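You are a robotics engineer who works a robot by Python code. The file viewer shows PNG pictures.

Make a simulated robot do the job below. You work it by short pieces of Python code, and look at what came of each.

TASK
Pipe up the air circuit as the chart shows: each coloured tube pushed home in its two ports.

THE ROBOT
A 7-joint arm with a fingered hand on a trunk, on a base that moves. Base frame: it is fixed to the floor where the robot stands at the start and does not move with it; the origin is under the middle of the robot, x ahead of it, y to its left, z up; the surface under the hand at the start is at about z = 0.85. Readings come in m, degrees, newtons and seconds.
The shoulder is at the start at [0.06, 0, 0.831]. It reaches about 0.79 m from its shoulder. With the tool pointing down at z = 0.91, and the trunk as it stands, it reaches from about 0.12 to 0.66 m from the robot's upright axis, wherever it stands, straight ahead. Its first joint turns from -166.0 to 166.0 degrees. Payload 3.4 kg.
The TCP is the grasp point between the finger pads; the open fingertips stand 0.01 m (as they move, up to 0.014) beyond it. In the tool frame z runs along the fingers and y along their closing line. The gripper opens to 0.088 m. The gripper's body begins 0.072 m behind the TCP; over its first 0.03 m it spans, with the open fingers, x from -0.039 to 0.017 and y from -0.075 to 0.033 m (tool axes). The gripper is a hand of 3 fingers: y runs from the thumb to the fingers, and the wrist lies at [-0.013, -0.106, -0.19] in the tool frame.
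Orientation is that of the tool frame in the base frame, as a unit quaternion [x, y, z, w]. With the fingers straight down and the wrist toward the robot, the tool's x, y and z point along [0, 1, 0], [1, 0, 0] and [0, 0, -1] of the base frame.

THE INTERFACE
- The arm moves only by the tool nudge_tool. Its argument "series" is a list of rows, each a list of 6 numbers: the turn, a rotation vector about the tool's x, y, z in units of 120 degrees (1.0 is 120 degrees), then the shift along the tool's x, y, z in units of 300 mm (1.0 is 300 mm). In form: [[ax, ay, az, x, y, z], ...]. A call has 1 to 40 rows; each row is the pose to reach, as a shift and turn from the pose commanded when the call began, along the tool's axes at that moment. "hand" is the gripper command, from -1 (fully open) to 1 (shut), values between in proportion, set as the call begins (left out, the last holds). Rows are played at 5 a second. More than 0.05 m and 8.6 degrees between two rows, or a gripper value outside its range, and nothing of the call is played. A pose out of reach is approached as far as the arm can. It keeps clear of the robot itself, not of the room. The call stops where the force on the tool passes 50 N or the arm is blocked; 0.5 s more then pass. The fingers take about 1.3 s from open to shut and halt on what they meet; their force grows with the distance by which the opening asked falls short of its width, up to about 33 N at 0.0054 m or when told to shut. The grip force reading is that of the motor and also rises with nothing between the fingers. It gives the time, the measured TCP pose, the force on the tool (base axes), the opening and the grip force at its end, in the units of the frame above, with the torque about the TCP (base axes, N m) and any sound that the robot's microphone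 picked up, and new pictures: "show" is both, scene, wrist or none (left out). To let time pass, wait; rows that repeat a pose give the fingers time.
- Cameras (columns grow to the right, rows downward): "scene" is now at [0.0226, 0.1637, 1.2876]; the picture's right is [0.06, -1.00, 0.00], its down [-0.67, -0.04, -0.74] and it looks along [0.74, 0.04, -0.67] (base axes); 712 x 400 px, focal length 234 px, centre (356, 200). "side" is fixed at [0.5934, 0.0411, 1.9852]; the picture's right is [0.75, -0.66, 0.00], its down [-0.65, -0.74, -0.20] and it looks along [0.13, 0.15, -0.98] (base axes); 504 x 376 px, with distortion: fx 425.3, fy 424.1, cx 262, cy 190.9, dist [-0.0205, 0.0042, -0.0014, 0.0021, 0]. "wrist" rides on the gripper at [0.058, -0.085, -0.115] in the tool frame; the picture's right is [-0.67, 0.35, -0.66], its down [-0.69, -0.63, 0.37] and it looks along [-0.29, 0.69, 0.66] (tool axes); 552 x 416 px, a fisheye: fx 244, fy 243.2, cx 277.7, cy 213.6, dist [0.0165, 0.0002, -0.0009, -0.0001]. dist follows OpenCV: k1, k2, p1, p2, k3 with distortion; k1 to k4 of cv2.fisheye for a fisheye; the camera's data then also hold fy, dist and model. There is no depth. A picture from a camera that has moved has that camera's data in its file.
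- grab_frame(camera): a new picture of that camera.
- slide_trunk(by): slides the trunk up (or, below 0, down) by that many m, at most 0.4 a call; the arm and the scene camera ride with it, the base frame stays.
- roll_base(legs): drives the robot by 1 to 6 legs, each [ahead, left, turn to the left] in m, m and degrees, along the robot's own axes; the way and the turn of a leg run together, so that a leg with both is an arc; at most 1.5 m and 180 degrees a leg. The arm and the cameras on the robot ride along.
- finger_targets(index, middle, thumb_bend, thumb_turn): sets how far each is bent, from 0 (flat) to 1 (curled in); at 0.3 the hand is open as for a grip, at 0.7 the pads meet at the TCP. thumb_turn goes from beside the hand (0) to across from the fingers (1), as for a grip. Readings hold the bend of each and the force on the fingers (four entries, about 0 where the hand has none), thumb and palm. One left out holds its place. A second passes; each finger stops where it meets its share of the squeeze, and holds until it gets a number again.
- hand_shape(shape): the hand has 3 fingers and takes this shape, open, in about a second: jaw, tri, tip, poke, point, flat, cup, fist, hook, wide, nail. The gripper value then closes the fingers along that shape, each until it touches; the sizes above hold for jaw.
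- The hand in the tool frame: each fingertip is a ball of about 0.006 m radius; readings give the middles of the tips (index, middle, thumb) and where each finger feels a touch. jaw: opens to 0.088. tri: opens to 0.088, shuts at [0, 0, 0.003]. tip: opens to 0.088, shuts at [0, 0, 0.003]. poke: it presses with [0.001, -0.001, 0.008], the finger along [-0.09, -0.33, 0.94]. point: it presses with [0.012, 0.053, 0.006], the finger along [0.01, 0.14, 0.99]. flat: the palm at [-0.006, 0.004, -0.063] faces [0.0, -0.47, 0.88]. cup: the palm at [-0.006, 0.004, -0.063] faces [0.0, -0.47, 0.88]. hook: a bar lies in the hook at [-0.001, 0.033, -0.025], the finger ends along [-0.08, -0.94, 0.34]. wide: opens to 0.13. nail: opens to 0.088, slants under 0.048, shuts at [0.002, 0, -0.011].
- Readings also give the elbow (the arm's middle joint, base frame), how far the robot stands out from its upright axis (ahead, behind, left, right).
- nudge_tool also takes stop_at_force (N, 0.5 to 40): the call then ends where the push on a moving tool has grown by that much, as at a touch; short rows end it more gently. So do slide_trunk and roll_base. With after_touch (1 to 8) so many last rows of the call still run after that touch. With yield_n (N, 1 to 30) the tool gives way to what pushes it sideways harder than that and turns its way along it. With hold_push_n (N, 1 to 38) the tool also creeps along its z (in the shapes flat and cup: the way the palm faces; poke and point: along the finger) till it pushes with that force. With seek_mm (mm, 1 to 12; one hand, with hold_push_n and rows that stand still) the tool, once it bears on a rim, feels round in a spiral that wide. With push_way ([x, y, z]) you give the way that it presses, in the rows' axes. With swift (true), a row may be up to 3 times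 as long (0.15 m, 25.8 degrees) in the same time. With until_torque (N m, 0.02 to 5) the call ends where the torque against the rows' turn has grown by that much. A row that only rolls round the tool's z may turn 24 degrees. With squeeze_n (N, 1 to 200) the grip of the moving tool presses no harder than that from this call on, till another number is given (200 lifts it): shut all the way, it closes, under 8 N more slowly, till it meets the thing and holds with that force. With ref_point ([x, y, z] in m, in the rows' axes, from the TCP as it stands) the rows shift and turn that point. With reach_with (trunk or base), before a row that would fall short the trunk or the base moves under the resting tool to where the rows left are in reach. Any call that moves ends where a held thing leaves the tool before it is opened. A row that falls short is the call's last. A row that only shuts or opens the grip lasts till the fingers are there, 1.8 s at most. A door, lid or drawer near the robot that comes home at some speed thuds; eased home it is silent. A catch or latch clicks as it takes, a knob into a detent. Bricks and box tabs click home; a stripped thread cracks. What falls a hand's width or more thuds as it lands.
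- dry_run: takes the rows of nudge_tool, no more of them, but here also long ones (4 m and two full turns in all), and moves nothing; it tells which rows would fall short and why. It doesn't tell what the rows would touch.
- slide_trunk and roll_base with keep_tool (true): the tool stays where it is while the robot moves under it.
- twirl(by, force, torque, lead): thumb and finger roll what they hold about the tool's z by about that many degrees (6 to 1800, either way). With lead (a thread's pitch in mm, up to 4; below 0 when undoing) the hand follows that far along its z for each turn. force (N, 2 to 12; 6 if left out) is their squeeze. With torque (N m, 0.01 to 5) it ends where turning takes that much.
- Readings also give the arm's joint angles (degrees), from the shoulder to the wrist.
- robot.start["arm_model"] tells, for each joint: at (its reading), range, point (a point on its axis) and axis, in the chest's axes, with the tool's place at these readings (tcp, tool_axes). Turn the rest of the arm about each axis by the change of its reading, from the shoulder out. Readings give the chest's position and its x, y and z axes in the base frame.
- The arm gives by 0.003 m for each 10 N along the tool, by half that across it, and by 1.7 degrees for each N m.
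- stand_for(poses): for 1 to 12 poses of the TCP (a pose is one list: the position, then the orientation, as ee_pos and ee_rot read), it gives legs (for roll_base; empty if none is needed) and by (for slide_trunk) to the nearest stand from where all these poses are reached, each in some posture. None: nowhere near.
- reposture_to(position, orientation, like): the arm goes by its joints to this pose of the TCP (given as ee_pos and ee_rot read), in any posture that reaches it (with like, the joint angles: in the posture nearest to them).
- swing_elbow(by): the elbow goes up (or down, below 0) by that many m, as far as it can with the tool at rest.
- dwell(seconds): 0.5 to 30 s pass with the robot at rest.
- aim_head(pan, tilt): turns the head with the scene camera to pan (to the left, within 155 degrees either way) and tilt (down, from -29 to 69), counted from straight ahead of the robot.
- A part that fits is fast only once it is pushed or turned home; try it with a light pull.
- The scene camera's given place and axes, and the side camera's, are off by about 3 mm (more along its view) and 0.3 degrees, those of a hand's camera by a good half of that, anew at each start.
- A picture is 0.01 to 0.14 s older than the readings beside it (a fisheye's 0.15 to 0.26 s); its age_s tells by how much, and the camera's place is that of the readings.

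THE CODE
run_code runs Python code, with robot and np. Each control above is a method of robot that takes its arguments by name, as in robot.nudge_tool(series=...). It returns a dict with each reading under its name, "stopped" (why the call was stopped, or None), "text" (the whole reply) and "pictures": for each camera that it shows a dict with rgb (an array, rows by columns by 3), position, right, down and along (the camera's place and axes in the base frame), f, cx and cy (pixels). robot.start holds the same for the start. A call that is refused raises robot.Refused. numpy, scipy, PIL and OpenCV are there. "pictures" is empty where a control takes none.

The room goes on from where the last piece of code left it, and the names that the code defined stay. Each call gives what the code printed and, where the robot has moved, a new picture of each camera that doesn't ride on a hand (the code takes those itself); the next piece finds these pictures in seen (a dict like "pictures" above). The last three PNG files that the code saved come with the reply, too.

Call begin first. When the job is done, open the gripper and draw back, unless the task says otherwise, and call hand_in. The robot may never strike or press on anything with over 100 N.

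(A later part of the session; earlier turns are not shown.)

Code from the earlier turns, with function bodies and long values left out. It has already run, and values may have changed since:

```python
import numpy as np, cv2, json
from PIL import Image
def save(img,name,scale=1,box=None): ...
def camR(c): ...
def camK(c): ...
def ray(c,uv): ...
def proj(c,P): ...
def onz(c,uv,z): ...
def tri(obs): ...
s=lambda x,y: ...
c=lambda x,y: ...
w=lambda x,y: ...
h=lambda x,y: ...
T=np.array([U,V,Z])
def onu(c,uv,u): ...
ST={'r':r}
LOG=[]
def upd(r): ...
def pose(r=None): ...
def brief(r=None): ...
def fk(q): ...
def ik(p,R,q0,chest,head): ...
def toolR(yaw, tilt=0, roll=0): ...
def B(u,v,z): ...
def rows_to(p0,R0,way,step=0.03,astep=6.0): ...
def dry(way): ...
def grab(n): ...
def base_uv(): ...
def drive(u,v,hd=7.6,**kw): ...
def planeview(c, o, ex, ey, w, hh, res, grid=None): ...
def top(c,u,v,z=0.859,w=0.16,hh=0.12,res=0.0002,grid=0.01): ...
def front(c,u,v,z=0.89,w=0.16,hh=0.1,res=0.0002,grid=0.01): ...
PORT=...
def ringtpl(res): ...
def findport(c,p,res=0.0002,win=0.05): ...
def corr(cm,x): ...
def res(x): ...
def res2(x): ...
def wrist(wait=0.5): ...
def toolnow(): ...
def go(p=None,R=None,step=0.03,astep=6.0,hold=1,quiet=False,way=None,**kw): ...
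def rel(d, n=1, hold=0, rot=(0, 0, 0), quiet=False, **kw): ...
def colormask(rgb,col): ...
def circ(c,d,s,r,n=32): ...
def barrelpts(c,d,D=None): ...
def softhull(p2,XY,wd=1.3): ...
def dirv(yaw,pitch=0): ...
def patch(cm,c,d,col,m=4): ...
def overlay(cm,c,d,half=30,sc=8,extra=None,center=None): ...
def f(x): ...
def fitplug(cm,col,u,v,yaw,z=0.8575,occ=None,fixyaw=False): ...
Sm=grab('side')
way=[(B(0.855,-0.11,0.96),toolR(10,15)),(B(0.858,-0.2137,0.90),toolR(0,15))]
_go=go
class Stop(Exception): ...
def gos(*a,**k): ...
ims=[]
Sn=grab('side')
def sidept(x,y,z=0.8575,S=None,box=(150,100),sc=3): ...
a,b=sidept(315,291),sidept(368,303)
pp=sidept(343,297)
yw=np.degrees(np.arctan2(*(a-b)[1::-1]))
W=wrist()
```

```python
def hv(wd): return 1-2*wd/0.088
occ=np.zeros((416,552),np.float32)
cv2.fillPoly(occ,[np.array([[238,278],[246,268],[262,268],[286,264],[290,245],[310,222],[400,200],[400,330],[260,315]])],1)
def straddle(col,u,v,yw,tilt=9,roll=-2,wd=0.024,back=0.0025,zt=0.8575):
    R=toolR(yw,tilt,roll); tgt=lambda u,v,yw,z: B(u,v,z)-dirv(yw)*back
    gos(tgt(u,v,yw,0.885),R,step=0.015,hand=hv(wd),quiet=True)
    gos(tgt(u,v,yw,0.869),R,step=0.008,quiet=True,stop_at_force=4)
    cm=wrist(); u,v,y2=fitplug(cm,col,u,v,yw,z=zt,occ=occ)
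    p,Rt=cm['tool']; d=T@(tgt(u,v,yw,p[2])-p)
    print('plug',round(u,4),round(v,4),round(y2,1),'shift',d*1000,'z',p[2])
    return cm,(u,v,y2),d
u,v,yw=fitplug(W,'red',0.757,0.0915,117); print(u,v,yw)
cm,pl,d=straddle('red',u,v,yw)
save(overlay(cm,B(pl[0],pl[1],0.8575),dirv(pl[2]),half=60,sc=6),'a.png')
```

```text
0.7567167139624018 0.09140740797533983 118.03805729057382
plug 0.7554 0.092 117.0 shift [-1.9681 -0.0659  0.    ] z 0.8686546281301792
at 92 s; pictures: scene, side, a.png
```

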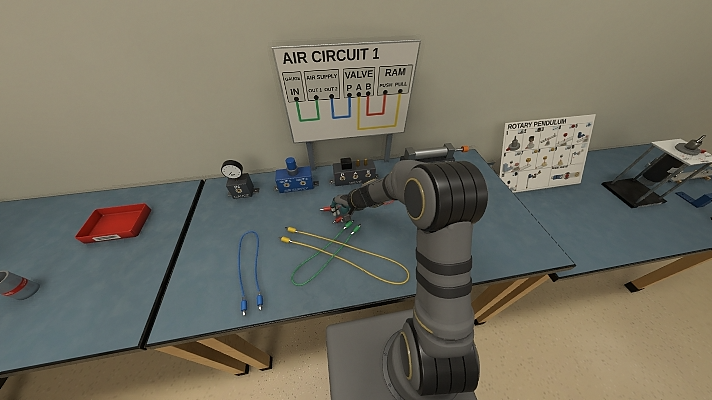

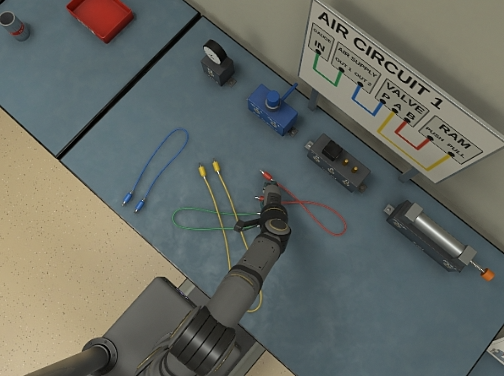

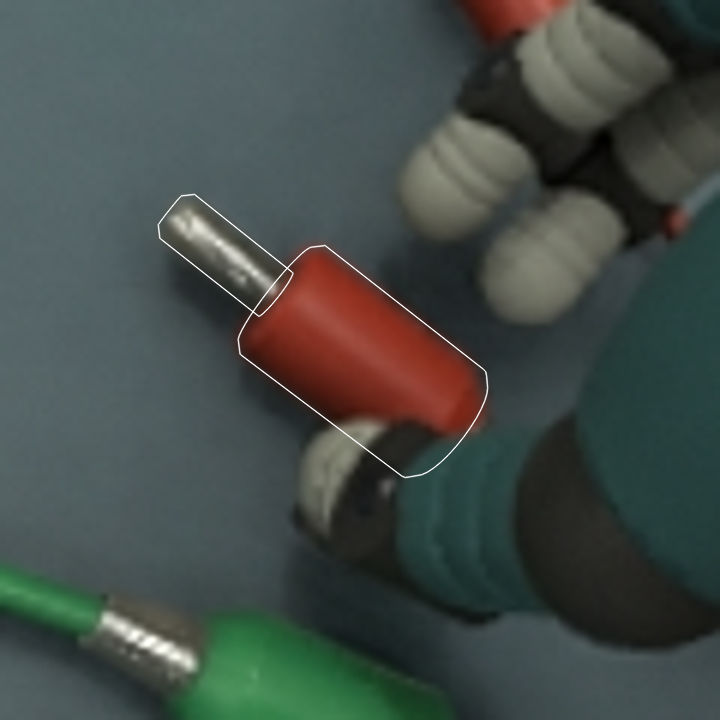

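```python
def tips(r=None):
    r=r or ST['r']; print('   tips',r['fingertips'],'touch',r.get('touch'),'ff',r['finger forces'],'meanF',r.get('mean force'))
rel([d[0],d[1],-0.002],n=2,hold=1,quiet=True)
r=rel([0,0,-0.010],n=10,stop_at_force=4.0); tips()
upd(robot.dwell(seconds=0.5)); tips(); print(T@toolnow()[0])
Wb=wrist(0); ub,vb,yb=fitplug(Wb,'red',*pl,occ=occ); p,R=Wb['tool']; print('in tool',R.T@(B(ub,vb,0.8575)-p),yb)
r=rel([0,0,0],hold=6,hand=1,squeeze_n=20); tips()
W1=wrist(); print(T@W1['tool'][0])
save(np.hstack([overlay(c_,B(ub,vb,0.8575),dirv(yb),half=45,sc=7) for c_ in (Wb,W1)]),'a.png')
```

```text
t 94.8 uvz [0.7564 0.0912 0.8601] F [ 0.4 -0.8  1.7] M [ 0.02  0.02 -0.06] w 0.0246 gf 0.1 q [7.8, 27.9, 12.5, 114.8, 75.0, 18.2, -93.0] stop stopped in row 9: the force on the tool changed by as much as was asked; the commanded pose now lies on the row's line, as far along as the tool got
   extra {'touch': [None, [-0.0107, 0.0159, 0.0099], [-0.0052, -0.0197, 0.0092]], "joints allow a turn about the tool's z of": [20.0, -160.0], 'stopped in row 9': "the force on the tool changed by as much as was asked; the commanded pose now lies on the row's line, as far along as the tool got"}
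   tips [[0.0069, 0.0179, 0.0031], [-0.0066, 0.0176, 0.0028], [-0.0001, -0.0174, 0.0015]] touch [None, [-0.0107, 0.0159, 0.0099], [-0.0052, -0.0197, 0.0092]] ff [0.0, 0.9, 0.1, 0.0, 0.6, 0.0] meanF None
   tips [[0.0069, 0.0179, 0.0031], [-0.0066, 0.0176, 0.0028], [-0.0006, -0.0176, 0.0033]] touch [None, None, [-0.0057, -0.0196, 0.0103]] ff [0.1, 0.0, 0.0, 0.1, 2.6, 0.0] meanF [0.96, 0.4, 2.02]
[0.7564 0.091  0.8616]
in tool [ 0.0005 -0.0004  0.0044] 117.26663149924984
t 96.8 uvz [0.7557 0.0907 0.861 ] F [-0.   0.5  3. ] M [-0.04 -0.02  0.  ] w 0.0099 gf 20.0 q [8.0, 27.8, 12.5, 114.9, 75.1, 18.3, -93.1] stop None
   extra {'mean force': [0.42, 0.06, 2.46], 'touch': [[0.0061, 0.0089, 0.0026], [-0.0073, 0.0075, 0.0044], [0.0001, -0.0055, 0.0024]], "joints allow a turn about the tool's z of": [20.0, -160.0]}
   tips [[0.0071, 0.0119, 0.0032], [-0.0066, 0.0109, 0.0028], [0.0006, -0.0103, 0.0016]] touch [[0.0061, 0.0089, 0.0026], [-0.0073, 0.0075, 0.0044], [0.0001, -0.0055, 0.0024]] ff [9.5, 10.9, 0.0, 0.0, 18.9, 0.0] meanF [0.42, 0.06, 2.46]
[0.7567 0.0911 0.8617]
at 97 s; pictures: scene, side, a.png
```

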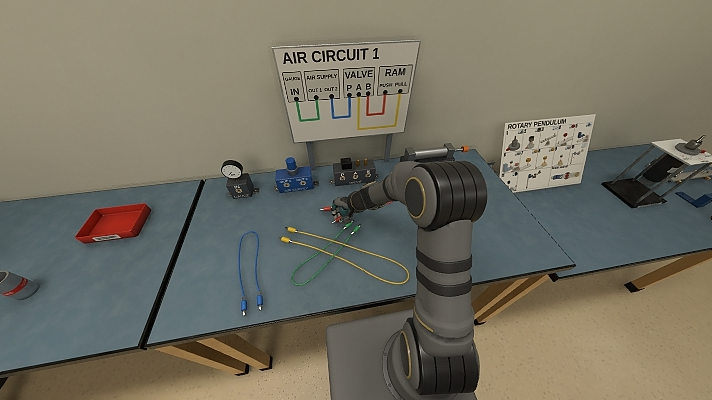

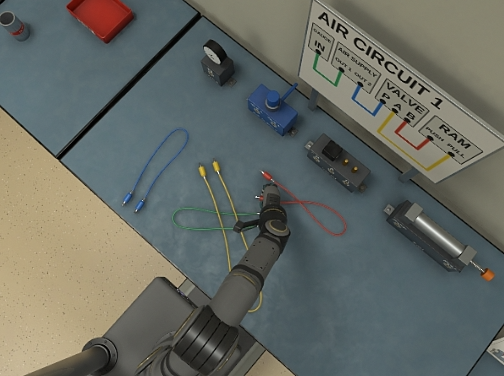

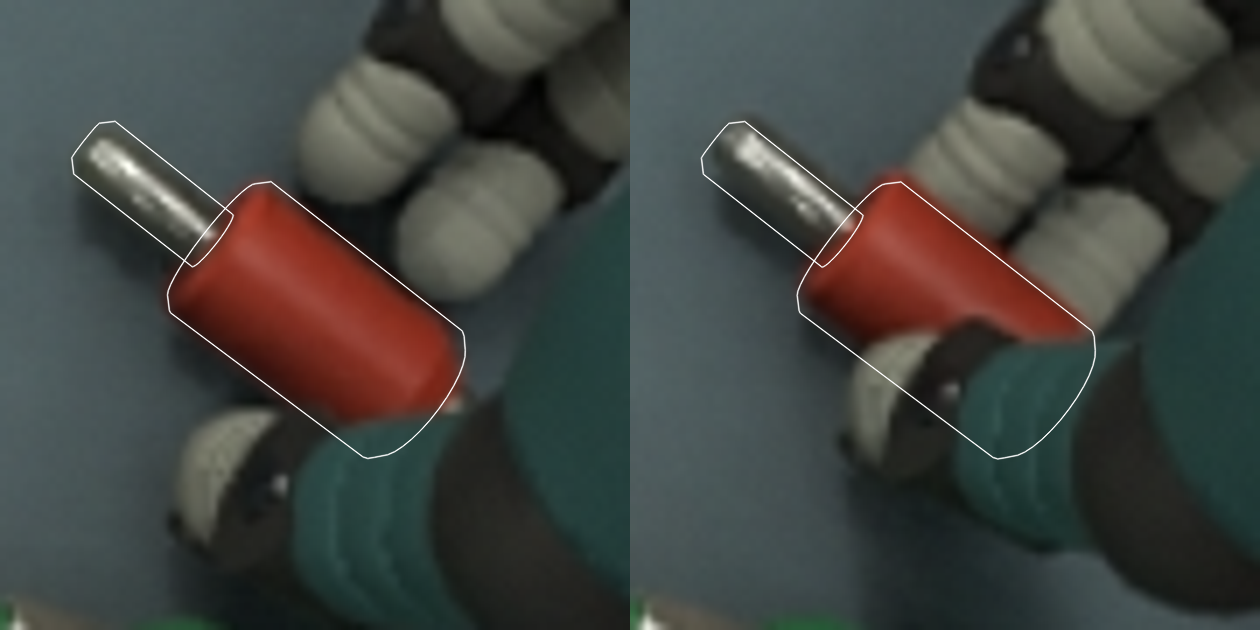

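```python
def handcrop(cm,sc=7,box=(220,222,290,282)): return np.array(Image.fromarray(cm['rgb']).crop(box).resize(((box[2]-box[0])*sc,(box[3]-box[1])*sc),Image.BICUBIC))
rel([0,0,0],hold=3,hand=1,squeeze_n=5,quiet=True);tips()
rel([0,0,-0.0015],n=2,hold=3);tips(); print(T@toolnow()[0])
rel([0,0,0],hold=4,hand=1,squeeze_n=18);tips()
W2=wrist(); print(T@W2['tool'][0])
rel([0,0,0.012],n=4,hold=2);tips()
W3=wrist()
upd(robot.dwell(seconds=8));tips();brief()
W4=wrist()
def handov(cm,pc,dt,half=35,sc=7):
    p,R=cm['tool']; return overlay(cm,p+R@pc,R@dt,half=half,sc=sc,center=p+R@np.array([0.008,0,0.005]))
pc=np.array([0.0005,0.0006,0.004]); dt=np.array([np.cos(np.radians(9)),0,np.sin(np.radians(9))])
save(np.vstack([np.hstack([handov(c_,pc,dt) for c_ in (W1,W2)]),np.hstack([handov(c_,pc,dt) for c_ in (W3,W4)])]),'a.png')
```

```text
tips [[0.0071, 0.0119, 0.0032], [-0.0066, 0.0109, 0.0028], [0.0001, -0.0119, 0.0029]] touch [[0.0074, 0.0077, 0.0041], [-0.0064, 0.008, 0.0043], [-0.0001, -0.007, 0.0026]] ff [2.6, 4.5, 0.0, 0.0, 5.7, 0.0] meanF [0.59, 0.34, 1.87]
t 99.6 uvz [0.7562 0.0909 0.861 ] F [0.  0.1 3.8] M [-0.01 -0.02  0.01] w 0.0095 gf 4.7 q [7.9, 28.0, 12.4, 114.7, 75.0, 18.2, -92.9] stop None
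   extra {'mean force': [-0.43, -0.64, 3.85], 'touch': [[0.007, 0.0077, 0.004], [-0.0076, 0.0085, 0.0047], [-0.0002, -0.0085, 0.0043]], "joints allow a turn about the tool's z of": [20.0, -160.0]}
   tips [[0.0071, 0.0119, 0.0032], [-0.0066, 0.0109, 0.0028], [0.0001, -0.0119, 0.0029]] touch [[0.007, 0.0077, 0.004], [-0.0076, 0.0085, 0.0047], [-0.0002, -0.0085, 0.0043]] ff [2.3, 5.6, 0.0, 0.0, 6.9, 0.0] meanF [-0.43, -0.64, 3.85]
[0.7569 0.091  0.8615]
t 100.7 uvz [0.7561 0.0912 0.8608] F [-1.   0.1  3.6] M [ 0.04 -0.01  0.  ] w 0.01 gf 18.0 q [7.9, 28.0, 12.5, 114.7, 75.0, 18.3, -93.0] stop None
   extra {'mean force': [-0.68, -0.19, 3.41], 'touch': [[0.0072, 0.0069, 0.0026], [-0.008, 0.0081, 0.0037], [-0.0002, -0.0065, 0.0028]], "joints allow a turn about the tool's z of": [20.0, -160.0]}
   tips [[0.0062, 0.011, 0.0032], [-0.0078, 0.0111, 0.0032], [0.0016, -0.0097, 0.0017]] touch [[0.0072, 0.0069, 0.0026], [-0.008, 0.0081, 0.0037], [-0.0002, -0.0065, 0.0028]] ff [8.3, 10.8, 0.1, 0.0, 17.7, 0.0] meanF [-0.68, -0.19, 3.41]
[0.7571 0.0915 0.8615]
t 102.6 uvz [0.7557 0.0919 0.8705] F [-0.2 -0.1 -0.5] M [-0.02  0.02 -0.02] w 0.0096 gf 17.8 q [6.7, 26.2, 11.1, 114.9, 72.0, 19.2, -89.1] stop None
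   extra {'mean force': [0.12, 0.09, -0.1], 'touch': [[0.0074, 0.0081, 0.0028], [-0.0074, 0.0079, 0.003], [0.0011, -0.0067, 0.0027]], "joints allow a turn about the tool's z of": [20.0, -160.0]}
   tips [[0.0075, 0.0115, 0.0031], [-0.0078, 0.0111, 0.0032], [0.0016, -0.0097, 0.0017]] touch [[0.0074, 0.0081, 0.0028], [-0.0074, 0.0079, 0.003], [0.0011, -0.0067, 0.0027]] ff [8.3, 8.4, 0.0, 0.0, 16.4, 0.0] meanF [0.12, 0.09, -0.1]
   tips [[0.0075, 0.0115, 0.0031], [-0.0088, 0.0111, 0.0029], [0.0, -0.0092, 0.0015]] touch [[0.0066, 0.009, 0.0029], [-0.009, 0.0085, 0.0023], [0.0003, -0.0071, 0.0035]] ff [8.3, 8.6, 0.0, 0.0, 17.0, 0.1] meanF [0.09, -0.05, -0.12]
t 111.1 uvz [0.7557 0.0919 0.8704] F [-0.7 -0.2 -0.1] M [-0.   -0.02  0.01] w 0.01 gf 17.7 q [6.7, 26.2, 11.1, 114.9, 72.0, 19.2, -89.1] stop None
   extra {'mean force': [0.09, -0.05, -0.12], 'touch': [[0.0066, 0.009, 0.0029], [-0.009, 0.0085, 0.0023], [0.0003, -0.0071, 0.0035]]}
at 112 s; pictures: scene, side, a.png
```

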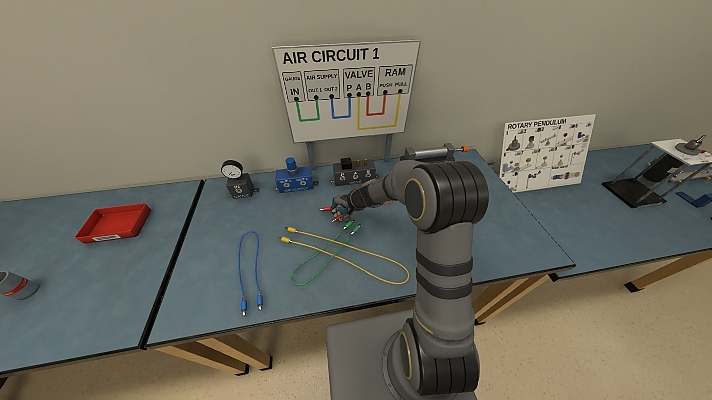

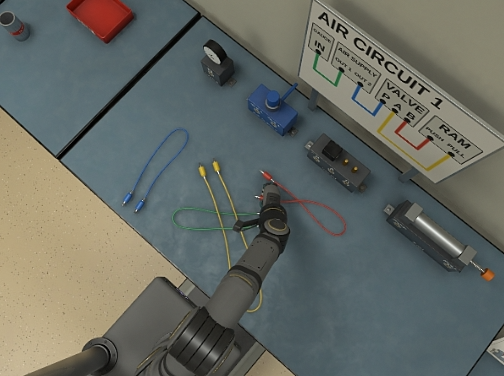

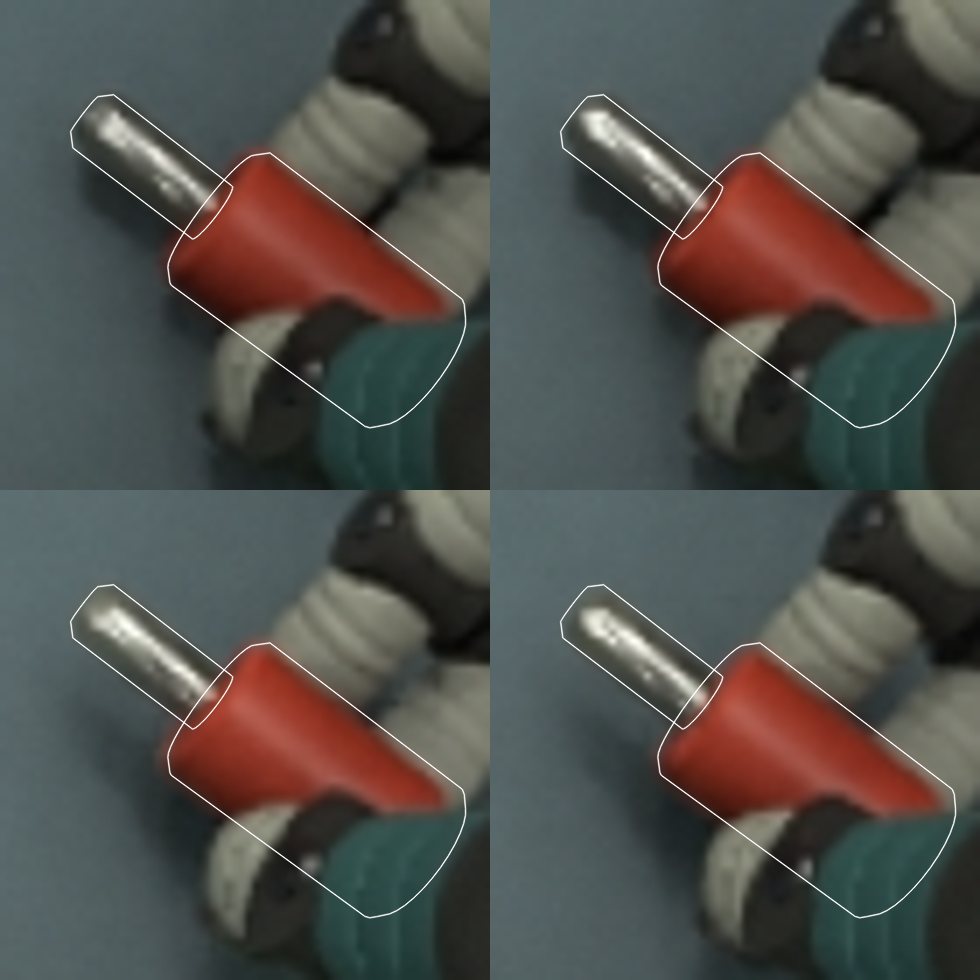

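```python
rel([0,0,0.01],n=2,hand=1,squeeze_n=10,quiet=True)
gos(way=[(B(0.80,0.085,0.92),toolR(95,9,-2)),(B(0.845,0.05,0.935),toolR(60,9,-2))],step=0.015,astep=5,hold=0);tips()
W1=wrist(0.5)
save(handov(W1,pc,dt),'a.png'); save(W1['rgb'],'b.png',2)
```

```text
t 116.0 uvz [0.8449 0.0496 0.9338] F [-0.2 -0.6 -0.6] M [-0.03 -0.01  0.  ] w 0.0003 gf 10.2 q [-56.5, 43.4, -59.2, 97.0, 35.5, 24.3, 22.0] stop None
   extra {"joints allow a turn about the tool's z of": [80.0, -140.0]}
   err mm [-0.5  1.3 -1.5] deg [ 0.01 -0.02  0.18]
   tips [[0.0074, 0.0033, 0.0033], [-0.0079, 0.0019, 0.0022], [0.0004, -0.0001, 0.0022]] touch None ff [0.0, 0.1, 0.0, 0.0, 0.1, 0.0] meanF None
at 117 s; pictures: scene, side, a.png, b.png
```

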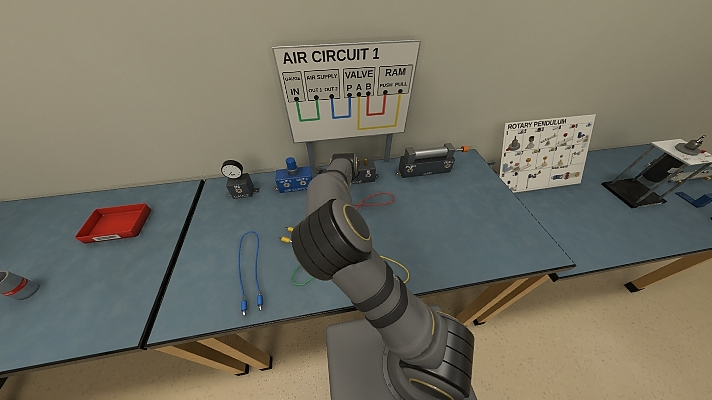

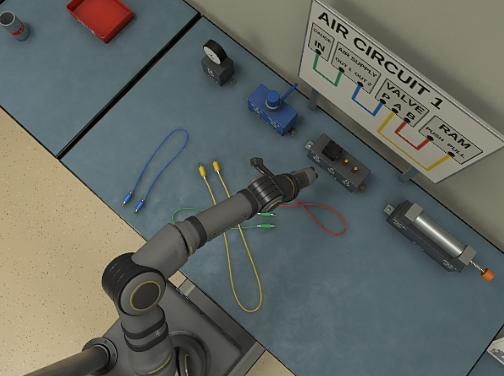

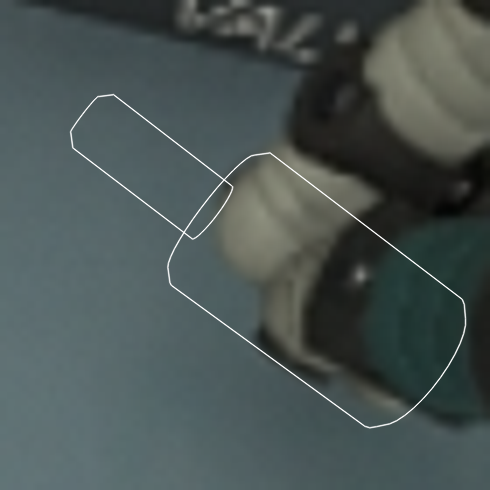

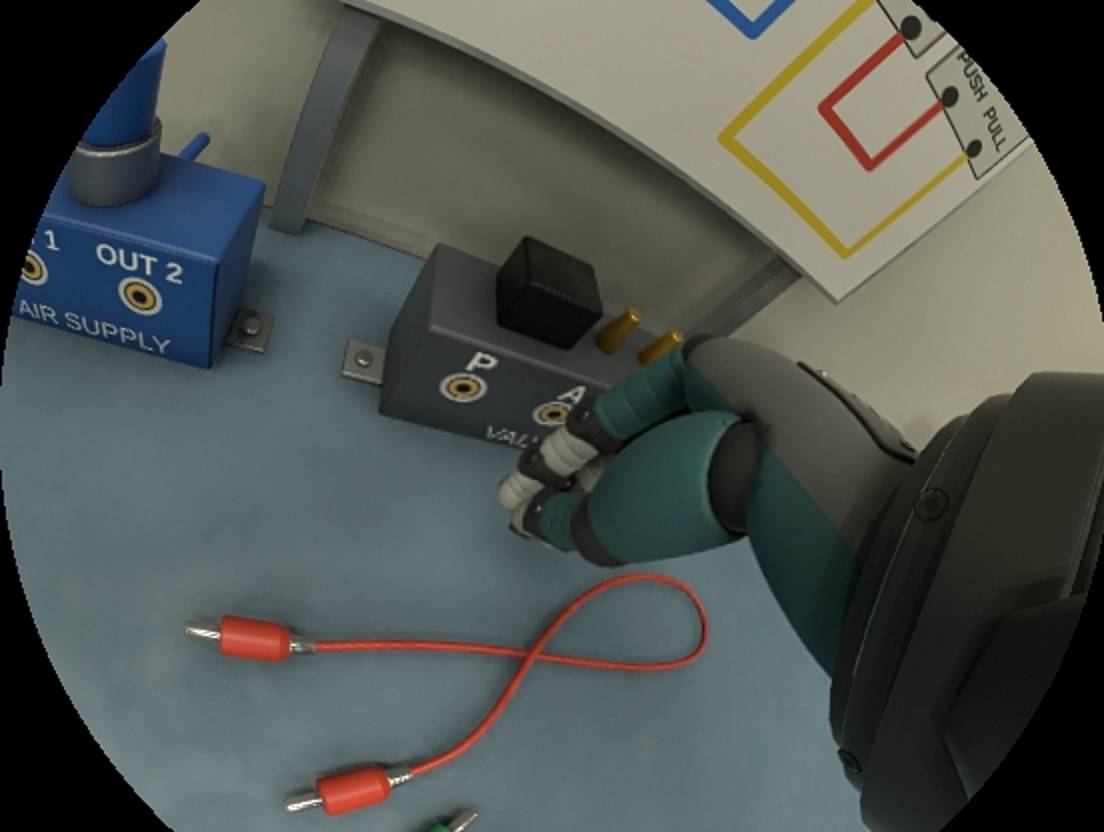

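```python
for r in LOG[-5:]:
    print(r['time'],r['grip_width'],r['grip_force'],r['finger forces'],r['fingertips'],r.get('touch'),r['stopped'],[k for k in r if k not in robot.start])
print(LOG[-3]['text'])
print(LOG[-2]['text'])
for r in LOG:
    if r['stopped'] and 'left' in r['stopped']: print(r['text'])
print(T@onz(W1,h(355,788),0.8575),T@onz(W1,h(290,805),0.8575),T@onz(W1,h(255,638),0.8575))
```

```text
111.1 0.01 17.7 [8.3, 8.6, 0.0, 0.0, 17.0, 0.1] [[0.0075, 0.0115, 0.0031], [-0.0088, 0.0111, 0.0029], [0.0, -0.0092, 0.0015]] [[0.0066, 0.009, 0.0029], [-0.009, 0.0085, 0.0023], [0.0003, -0.0071, 0.0035]] None ['mean force', 'touch']
111.6 0.0103 18.0 [7.9, 9.3, 0.0, 0.1, 17.2, 0.0] [[0.0061, 0.011, 0.0021], [-0.007, 0.0112, 0.0025], [-0.0003, -0.0114, 0.0027]] [[0.0064, 0.008, 0.0039], [-0.0065, 0.0076, 0.0034], [0.0, -0.0072, 0.0031]] None ['mean force', 'touch']
112.8 0.0003 2.9 [0.0, 0.1, 0.0, 0.0, 0.1, 0.0] [[0.0067, 0.0058, 0.0027], [-0.0084, 0.004, 0.0025], [-0.0007, -0.0033, 0.0021]] None stopped in row 2: the held thing left the tool; the commanded pose is now the measured one ["joints allow a turn about the tool's z of", 'stopped in row 2']
116.0 0.0003 10.2 [0.0, 0.1, 0.0, 0.0, 0.1, 0.0] [[0.0074, 0.0033, 0.0033], [-0.0079, 0.0019, 0.0022], [0.0004, -0.0001, 0.0022]] None None ["joints allow a turn about the tool's z of"]
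116.5 0.0003 9.8 [0.1, 0.0, 0.0, 0.0, 0.1, 0.0] [[0.0074, 0.0033, 0.0033], [-0.0079, 0.0019, 0.0022], [0.0004, -0.0001, 0.0022]] None None ['mean force']
time: 112.8
ee_pos: [0.7368, 0.1902, 0.8817]
ee_rot: [0.452, 0.889, 0.052, -0.061]
contact_force: [-0.2, -0.2, -0.4]
moment: [0.0, -0.03, 0.01]
grip_width: 0.0003
grip_force: 2.9
shape: tri
bend: [0.69, 0.7, 0.7, 1.0]
finger forces: [0.0, 0.1, 0.0, 0.0, 0.1, 0.0]
fingertips: [[0.0067, 0.0058, 0.0027], [-0.0084, 0.004, 0.0025], [-0.0007, -0.0033, 0.0021]]
joint angles: [5.5, 24.6, 9.7, 114.8, 68.9, 20.3, -85.1]
elbow: [0.4479, 0.0326, 1.2752]
joints allow a turn about the tool's z of: [20.0, -160.0]
trunk travel left (down, up): [-0.524, 0.066]
robot x, y, heading: [0.2512, 0.0142, 7.8]
stands out: [0.549, 0.277, 0.276, 0.265]
chest position: [0.2508, 0.0132, 1.0515]
chest axes: [[0.9911, 0.1329, 0.0002], [-0.1329, 0.9911, -0.0006], [-0.0003, 0.0006, 1.0]]
head pan, tilt: [-10.1, 48.0]
stopped in row 2: the held thing left the tool; the commanded pose is now the measured one
time: 116.0
ee_pos: [0.8309, 0.1609, 0.9338]
ee_rot: [0.826, 0.557, 0.076, -0.029]
contact_force: [-0.1, -0.6, -0.6]
moment: [-0.03, -0.01, 0.0]
grip_width: 0.0003
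grip_force: 10.2
shape: tri
bend: [0.7, 0.71, 0.7, 1.0]
finger forces: [0.0, 0.1, 0.0, 0.0, 0.1, 0.0]
fingertips: [[0.0074, 0.0033, 0.0033], [-0.0079, 0.0019, 0.0022], [0.0004, -0.0001, 0.0022]]
joint angles: [-56.5, 43.4, -59.2, 97.0, 35.5, 24.3, 22.0]
elbow: [0.4228, 0.1773, 1.2293]
joints allow a turn about the tool's z of: [80.0, -140.0]
trunk travel left (down, up): [-0.524, 0.066]
robot x, y, heading: [0.2512, 0.0142, 7.8]
stands out: [0.624, 0.277, 0.276, 0.265]
chest position: [0.2508, 0.0135, 1.0515]
chest axes: [[0.9911, 0.1329, 0.0001], [-0.1329, 0.9911, -0.0009], [-0.0003, 0.0009, 1.0]]
head pan, tilt: [-10.1, 48.0]
time: 50.2
ee_pos: [0.8342, 0.1623, 0.968]
ee_rot: [0.856, 0.5, 0.114, -0.068]
contact_force: [-0.3, -0.3, -0.2]
moment: [0.01, 0.01, 0.0]
grip_width: 0.0
grip_force: 5.8
shape: jaw
bend: [0.69, 0.71, 0.7, 1.0]
finger forces: [0.1, 0.1, 0.0, 0.0, 0.1, 0.1]
fingertips: [[0.0046, 0.0061, 0.0038], [-0.0092, 0.003, 0.0049], [-0.0003, -0.0035, 0.0032]]
joint angles: [-48.7, 32.6, -47.7, 95.6, 9.5, 25.8, 48.4]
elbow: [0.423, 0.1383, 1.2568]
joints allow a turn about the tool's z of: [80.0, -150.0]
trunk travel left (down, up): [-0.524, 0.066]
robot x, y, heading: [0.2512, 0.0142, 7.8]
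stands out: [0.625, 0.277, 0.276, 0.265]
chest position: [0.2508, 0.0134, 1.0513]
chest axes: [[0.9911, 0.1329, 0.0002], [-0.1329, 0.9911, -0.0008], [-0.0003, 0.0007, 1.0]]
head pan, tilt: [-10.1, 48.0]
stopped in row 12: the held thing left the tool; the commanded pose is now the measured one
time: 112.8
ee_pos: [0.7368, 0.1902, 0.8817]
ee_rot: [0.452, 0.889, 0.052, -0.061]
contact_force: [-0.2, -0.2, -0.4]
moment: [0.0, -0.03, 0.01]
grip_width: 0.0003
grip_force: 2.9
shape: tri
bend: [0.69, 0.7, 0.7, 1.0]
finger forces: [0.0, 0.1, 0.0, 0.0, 0.1, 0.0]
fingertips: [[0.0067, 0.0058, 0.0027], [-0.0084, 0.004, 0.0025], [-0.0007, -0.0033, 0.0021]]
joint angles: [5.5, 24.6, 9.7, 114.8, 68.9, 20.3, -85.1]
elbow: [0.4479, 0.0326, 1.2752]
joints allow a turn about the tool's z of: [20.0, -160.0]
trunk travel left (down, up): [-0.524, 0.066]
robot x, y, heading: [0.2512, 0.0142, 7.8]
stands out: [0.549, 0.277, 0.276, 0.265]
chest position: [0.2508, 0.0132, 1.0515]
chest axes: [[0.9911, 0.1329, 0.0002], [-0.1329, 0.9911, -0.0006], [-0.0003, 0.0006, 1.0]]
head pan, tilt: [-10.1, 48.0]
stopped in row 2: the held thing left the tool; the commanded pose is now the measured one
[0.7545 0.0909 0.8575] [0.7474 0.1152 0.8575] [0.8084 0.1286 0.8575]
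at 117 s; pictures: none, as the robot has not moved
```

```python
def rels(*a,**k):
    r=rel(*a,**k)
    if r['stopped']: raise Stop(r['stopped'])
    return r
def seat(col,pl,d,sq=16,press=0.0015):
    rels([d[0],d[1],-0.002],n=2,hold=1,quiet=True)
    r=rel([0,0,-0.010],n=10,stop_at_force=4.0,quiet=True)
    assert r['stopped'] and 'force' in r['stopped'], r['stopped']
    rels([0,0,-press],n=2,hold=2,quiet=True); tips()
    Wb=wrist(0); ub,vb,yb=fitplug(Wb,col,*pl,occ=occ); p,R=Wb['tool']
    print('z',p[2],'in tool',R.T@(B(ub,vb,0.8575)-p),'yaw',yb)
    assert p[2]<0.8635,'stopped high'
    rels([0,0,0],hold=6,hand=1,squeeze_n=sq); tips()
    W1=wrist()
    rels([0,0,0.014],n=4,hold=1,quiet=True)
    W2=wrist(); tips()
    return Wb,W1,W2
gos(B(0.765,0.08,0.93),toolR(106,9,-2),hand=0.3)
gos(B(0.746,0.075,0.90),toolR(106,9,-2))
W=wrist(); u,v,yw=fitplug(W,'red',0.7545,0.091,106); print(u,v,yw)
cm,pl,d=straddle('red',u,v,yw)
Wb,W1,W2=seat('red',pl,d)
save(np.hstack([handov(c_,pc,dt,half=35,sc=6) for c_ in (Wb,W1,W2)]),'a.png')
```

```text
t 118.8 uvz [0.7657 0.0778 0.9299] F [-0.9  0.9 -0.7] M [0.   0.   0.03] w 0.0313 gf 0.1 q [-12.0, 16.1, -8.3, 115.5, 58.0, 19.2, -58.7] stop None
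   extra {"joints allow a turn about the tool's z of": [0.0, -140.0]}
   err mm [ 1.4 -1.8  0.2] deg [ 0.05 -0.11 -0.36]
t 119.7 uvz [0.7442 0.0738 0.901 ] F [-0.2 -0.1  0.1] M [ 0.02  0.01 -0.02] w 0.0313 gf 0.1 q [-5.2, 16.8, -1.6, 121.3, 73.3, 16.1, -76.7] stop None
   extra {"joints allow a turn about the tool's z of": [10.0, -190.0]}
   err mm [-1.1 -1.1  0. ] deg [0.11 0.36 0.09]
0.7544250766847954 0.090556992110739 106.57811869911454
plug 0.7543 0.0905 106.6 shift [0.2431 0.5357 0.    ] z 0.8686835347626681
   tips [[0.0065, 0.0176, 0.0037], [-0.0078, 0.0185, 0.0023], [0.0009, -0.0179, 0.0016]] touch [None, [-0.0108, 0.0158, 0.01], [-0.0054, -0.0206, 0.0086]] ff [0.0, 2.6, 0.1, 0.1, 3.9, 0.0] meanF [0.96, 0.01, 4.96]
z 0.8621838035029659 in tool [0.0007 0.0006 0.0049] yaw 105.30547120683502
t 128.8 uvz [0.754  0.0901 0.8598] F [-0.2  0.   5.8] M [-0.03  0.   -0.01] w 0.007 gf 16.2 q [-1.7, 25.1, 4.7, 118.7, 95.5, 12.4, -99.8] stop None
   extra {'mean force': [0.77, 0.29, 5.98], 'touch': [[0.007, 0.0049, 0.004], [-0.008, 0.0067, 0.0052], [-0.0014, -0.0092, 0.0029]], "joints allow a turn about the tool's z of": [350.0, -170.0]}
   tips [[0.0066, 0.0078, 0.0042], [-0.0071, 0.0106, 0.003], [-0.0016, -0.0124, 0.0028]] touch [[0.007, 0.0049, 0.004], [-0.008, 0.0067, 0.0052], [-0.0014, -0.0092, 0.0029]] ff [9.2, 8.9, 0.0, 0.0, 17.3, 0.0] meanF [0.77, 0.29, 5.98]
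   tips [[0.0078, 0.0081, 0.0038], [-0.0065, 0.0108, 0.0032], [-0.0002, -0.0129, 0.0024]] touch [[0.0076, 0.0042, 0.0045], [-0.0067, 0.0071, 0.0025], [-0.0001, -0.0093, 0.002]] ff [6.9, 4.9, 0.0, 0.1, 11.7, 0.0] meanF [0.15, -0.25, 0.12]
at 131 s; pictures: scene, side, a.png
```

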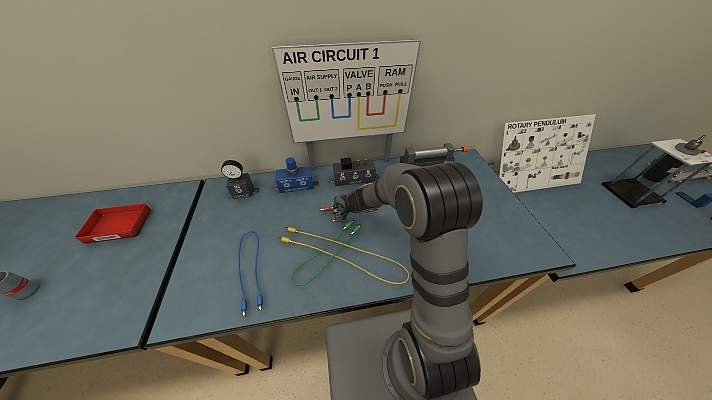

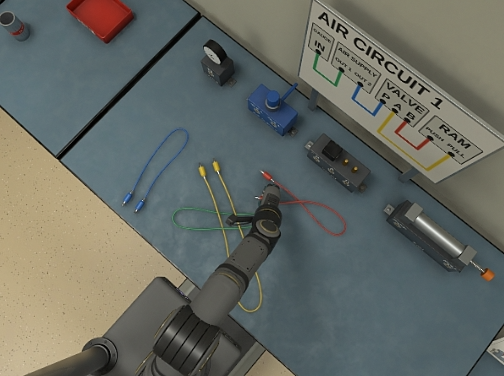

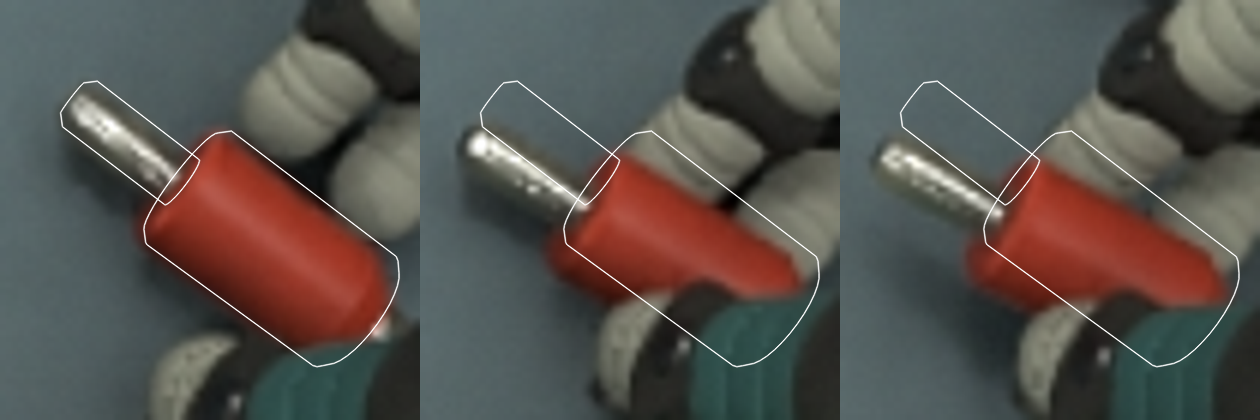

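```python
r=rel([0,0,-0.015],n=8,stop_at_force=2.0); 
rels([0,0,0],hold=5,hand=hv(0.024),quiet=True)
rels([0,0,0.008],n=2,hold=1,quiet=True)
def seat(col,pl,d,sq=16,back=0.0003,lift=0.014):
    rels([d[0],d[1],-0.002],n=2,hold=1,quiet=True)
    r=rel([0,0,-0.010],n=10,stop_at_force=2.5,quiet=True)
    assert r['stopped'] and 'force' in r['stopped'], r['stopped']
    upd(robot.dwell(seconds=0.5)); fz=ST['r']['mean force'][2]; print('fz',fz)
    if fz>1.0: rels([0,0,(fz-0.5)*0.0003],n=1,hold=2,quiet=True)
    tips()
    Wb=wrist(0); ub,vb,yb=fitplug(Wb,col,*pl,occ=occ); p,R=Wb['tool']
    print('z',p[2],'in tool',R.T@(B(ub,vb,0.8575)-p),'yaw',yb)
    assert p[2]<0.8637,'stopped high'
    rels([0,0,0],hold=6,hand=1,squeeze_n=sq); tips()
    W1=wrist()
    rels([0,0,lift],n=4,hold=1,quiet=True)
    W2=wrist(); tips()
    return Wb,W1,W2
W=wrist(); u,v,yw=fitplug(W,'red',0.752,0.090,114,occ=occ); print(u,v,yw)
cm,pl,d=straddle('red',u,v,yw)
Wb,W1,W2=seat('red',pl,d)
save(np.hstack([handov(c_,pc,dt,half=35,sc=6) for c_ in (Wb,W1,W2)]),'a.png')
```

```text
t 133.6 uvz [0.7562 0.0884 0.8604] F [ 0.5 -0.1  2. ] M [ 0.01 -0.02 -0.03] w 0.0079 gf 13.9 q [-1.3, 25.0, 5.1, 118.8, 95.0, 12.2, -99.4] stop stopped in row 8: the force on the tool changed by as much as was asked; the commanded pose now lies on the row's line, as far along as the tool got
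   extra {'touch': [[0.0079, 0.0045, 0.0039], [-0.007, 0.007, 0.0049], [0.0, -0.0085, 0.0026]], "joints allow a turn about the tool's z of": [350.0, -170.0], 'stopped in row 8': "the force on the tool changed by as much as was asked; the commanded pose now lies on the row's line, as far along as the tool got"}
0.7559529528681316 0.09141662181670362 115.833265292893
plug 0.7547 0.0926 114.9 shift [-0.8503  0.0598  0.    ] z 0.8689144163389378
fz 2.47
   tips [[0.0066, 0.018, 0.0031], [-0.0079, 0.0181, 0.0027], [0.0001, -0.019, 0.0018]] touch None ff [0.0, 0.0, 0.1, 0.1, 0.0, 0.0] meanF [0.07, 0.25, 0.27]
z 0.8617394155374157 in tool [ 0.0021 -0.0006  0.0046] yaw 115.87993933357386
t 146.7 uvz [0.7566 0.0892 0.86  ] F [-0.  -0.2  1.5] M [ 0.04  0.05 -0.02] w 0.0108 gf 15.6 q [0.7, 27.0, 4.7, 115.4, 80.7, 19.3, -94.4] stop None
   extra {'mean force': [0.11, 0.17, 0.72], 'touch': [[0.0066, 0.0083, 0.0035], [-0.007, 0.0065, 0.0033], [-0.0002, -0.0077, 0.0027]], "joints allow a turn about the tool's z of": [20.0, -160.0]}
   tips [[0.0071, 0.0112, 0.0038], [-0.0079, 0.0103, 0.0032], [-0.0001, -0.0112, 0.0017]] touch [[0.0066, 0.0083, 0.0035], [-0.007, 0.0065, 0.0033], [-0.0002, -0.0077, 0.0027]] ff [6.7, 7.6, 0.1, 0.0, 14.7, 0.0] meanF [0.11, 0.17, 0.72]
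   tips [[0.0071, 0.0112, 0.0038], [-0.0079, 0.0103, 0.0032], [-0.0001, -0.0112, 0.0017]] touch [[0.007, 0.0077, 0.004], [-0.0069, 0.0071, 0.0027], [0.0001, -0.0074, 0.0023]] ff [6.5, 8.1, 0.1, 0.1, 14.8, 0.1] meanF [-0.1, -0.26, -0.08]
at 149 s; pictures: scene, side, a.png
```

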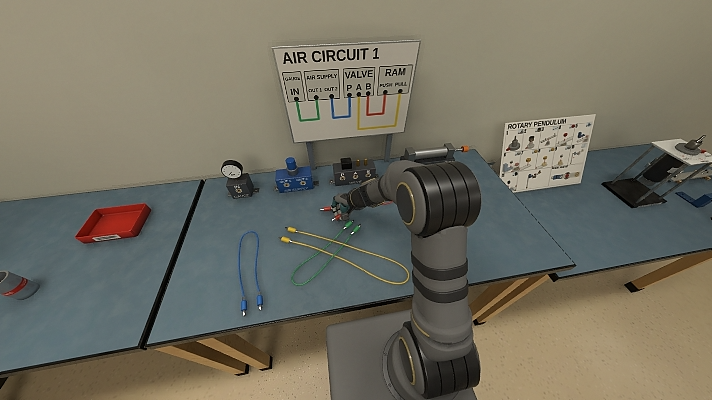

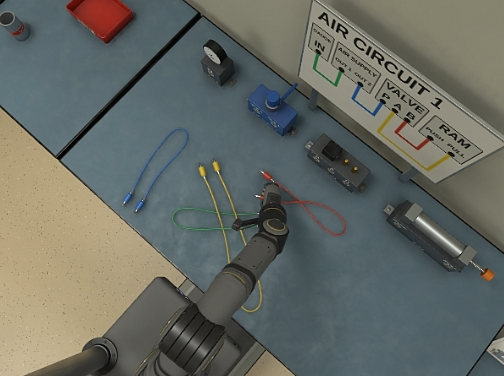

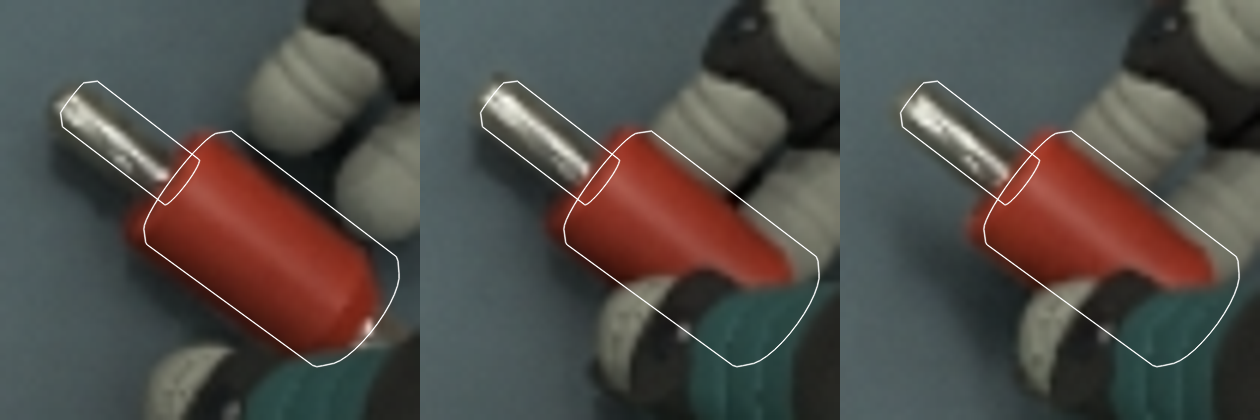

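```python
pc=np.array([0.002,0.0,0.0044])
gos(way=[(B(0.80,0.085,0.91),toolR(95,9,-2)),(B(0.845,0.05,0.925),toolR(60,9,-2))],step=0.015,astep=5,hold=0);tips()
W3=wrist(0.5)
save(np.hstack([handov(c_,pc,dt,half=35,sc=6) for c_ in (W2,W3)]),'a.png'); save(W3['rgb'],'b.png',2)
```

```text
t 152.1 uvz [0.8457 0.05   0.9245] F [-0.6  0.2 -0.1] M [-0.03  0.01  0.  ] w 0.0098 gf 16.3 q [-57.5, 46.3, -61.2, 97.2, 41.8, 24.5, 17.7] stop None
   extra {'touch': [[0.0064, 0.0073, 0.0034], [-0.0065, 0.0075, 0.0037], [-0.0007, -0.0073, 0.0034]], "joints allow a turn about the tool's z of": [80.0, -140.0]}
   err mm [ 0.4 -0.3  0.1] deg [-0.18 -0.1   0.17]
   tips [[0.0066, 0.0097, 0.0031], [-0.0079, 0.0106, 0.0042], [-0.001, -0.0111, 0.0027]] touch [[0.0064, 0.0073, 0.0034], [-0.0065, 0.0075, 0.0037], [-0.0007, -0.0073, 0.0034]] ff [6.0, 8.3, 0.1, 0.0, 14.9, 0.0] meanF None
at 153 s; pictures: scene, side, a.png, b.png
```

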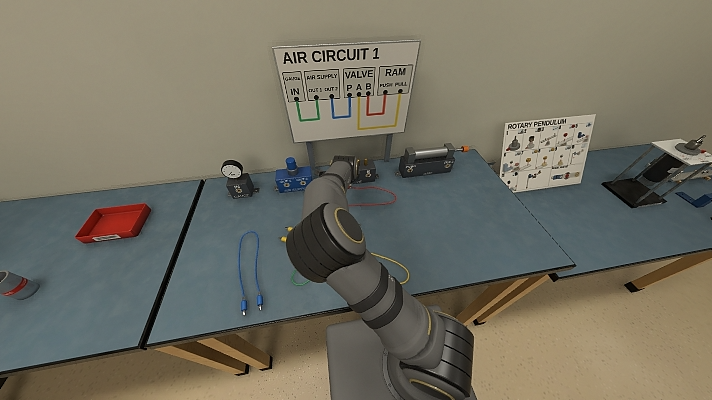

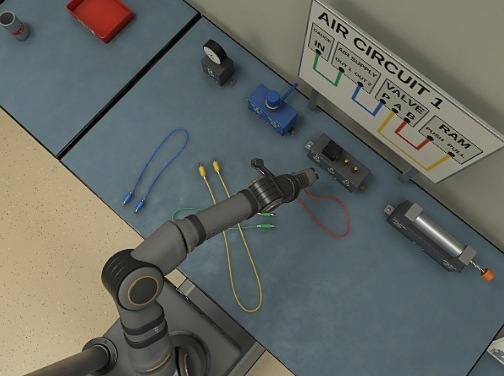

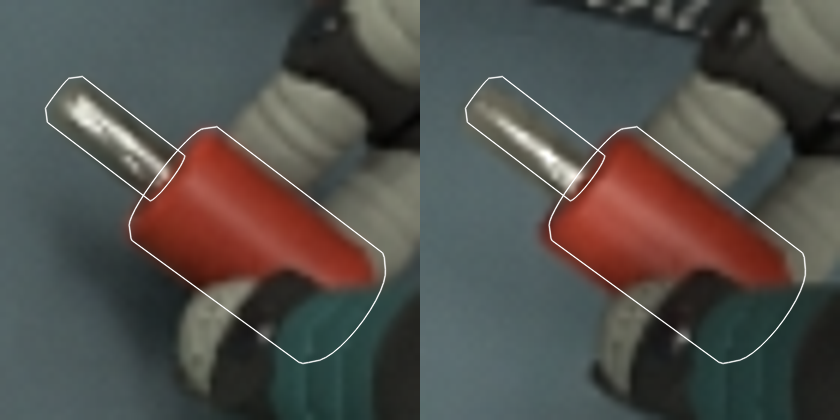

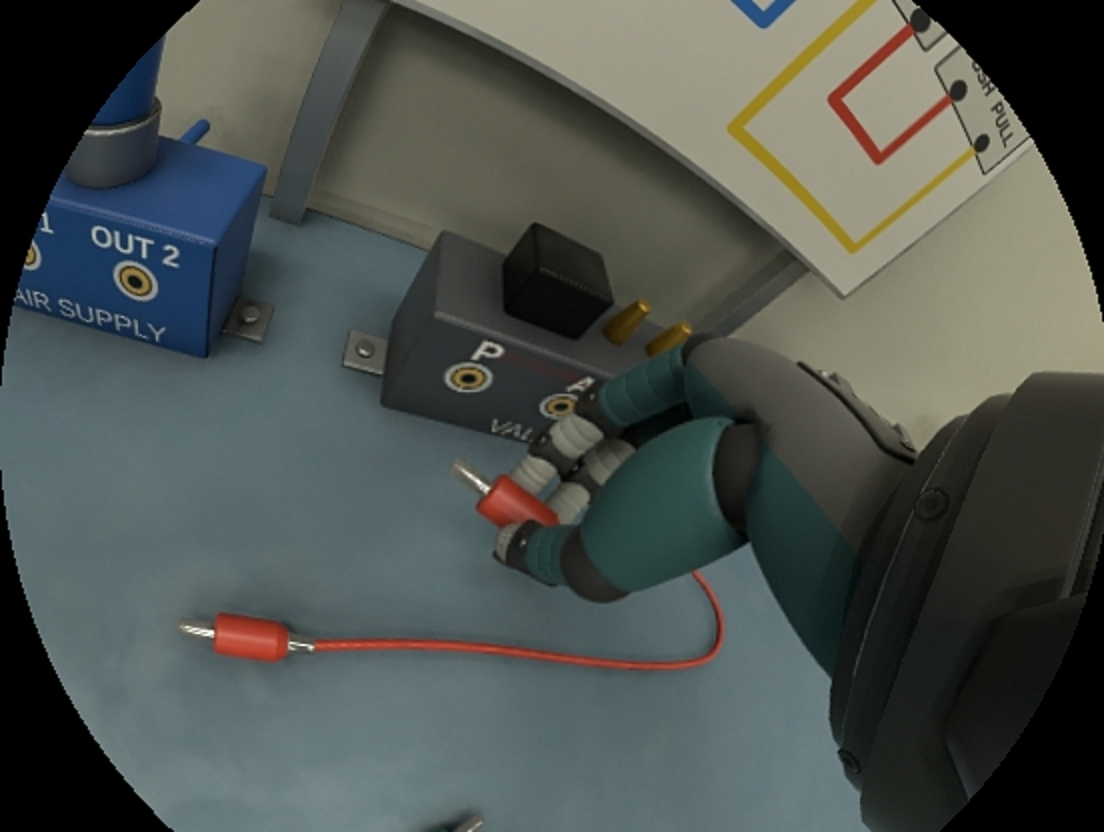

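```python
gos(B(0.845,0.0,0.925),toolR(30,9,-2),step=0.015,astep=5,hold=0);tips()
r=drive(0.26,-0.105); assert not r['stopped']
gos(way=[(B(0.86,-0.15,0.915),toolR(5,9,-2)),(B(0.866,-0.2137,0.894),toolR(0,9,-2))],step=0.015,astep=5);tips()
W4=wrist(0.5)
save(np.hstack([handov(c_,pc,dt,half=35,sc=6) for c_ in (W3,W4)]),'a.png'); save(W4['rgb'],'b.png',2)
print(findport(W4,PORT['PUSH']))
```

```text
t 154.6 uvz [0.8446 0.0003 0.9256] F [-0.1 -0.4 -0.5] M [-0.01  0.   -0.01] w 0.0089 gf 11.1 q [-59.9, 64.1, -76.1, 88.8, 39.1, 43.8, 52.5] stop None
   extra {'touch': [[0.0085, 0.0069, 0.0035], [-0.0062, 0.0071, 0.0024], [0.0009, -0.008, 0.0029]], "joints allow a turn about the tool's z of": [60.0, -50.0]}
   err mm [0.8 1.1 0.8] deg [-0.06  0.05 -0.11]
   tips [[0.0081, 0.0112, 0.0028], [-0.0084, 0.0102, 0.0029], [0.0005, -0.0111, 0.0014]] touch [[0.0085, 0.0069, 0.0035], [-0.0062, 0.0071, 0.0024], [0.0009, -0.008, 0.0029]] ff [4.7, 7.1, 0.0, 0.0, 12.2, 0.0] meanF None
t 156.6 uvz [ 0.8541 -0.084   0.9257] F [ 0.   0.3 -0.2] M [-0.04  0.02  0.01] w 0.0097 gf 10.9 q [-59.9, 64.1, -76.1, 88.8, 39.1, 43.8, 52.4] stop None
   extra {'touch': [[0.0069, 0.0065, 0.0043], [-0.0066, 0.0074, 0.0039], [-0.0007, -0.0084, 0.003]]}
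base (array([ 0.2566, -0.105 ]), 7.8)
t 159.2 uvz [ 0.8644 -0.2148  0.8959] F [-0.  -0.8 -0.6] M [0.   0.01 0.  ] w 0.0105 gf 12.2 q [-37.9, 76.0, -76.8, 70.9, 37.8, 58.8, 74.5] stop None
   extra {'touch': [[0.0084, 0.0067, 0.0034], [-0.0054, 0.006, 0.0025], [-0.0001, -0.0071, 0.003]], "joints allow a turn about the tool's z of": [30.0, -180.0]}
   err mm [-1. -2.  1.] deg [-0.16  0.23  0.06]
   tips [[0.0087, 0.0112, 0.003], [-0.0084, 0.0102, 0.0029], [0.0005, -0.0111, 0.0014]] touch [[0.0084, 0.0067, 0.0034], [-0.0054, 0.006, 0.0025], [-0.0001, -0.0071, 0.003]] ff [3.7, 6.5, 0.0, 0.0, 10.5, 0.1] meanF None
(0.7097252011299133, array([188.355 , 204.1903]), array([ 0.9226, -0.2099,  0.8952]))
at 160 s; pictures: scene, side, a.png, b.png
```

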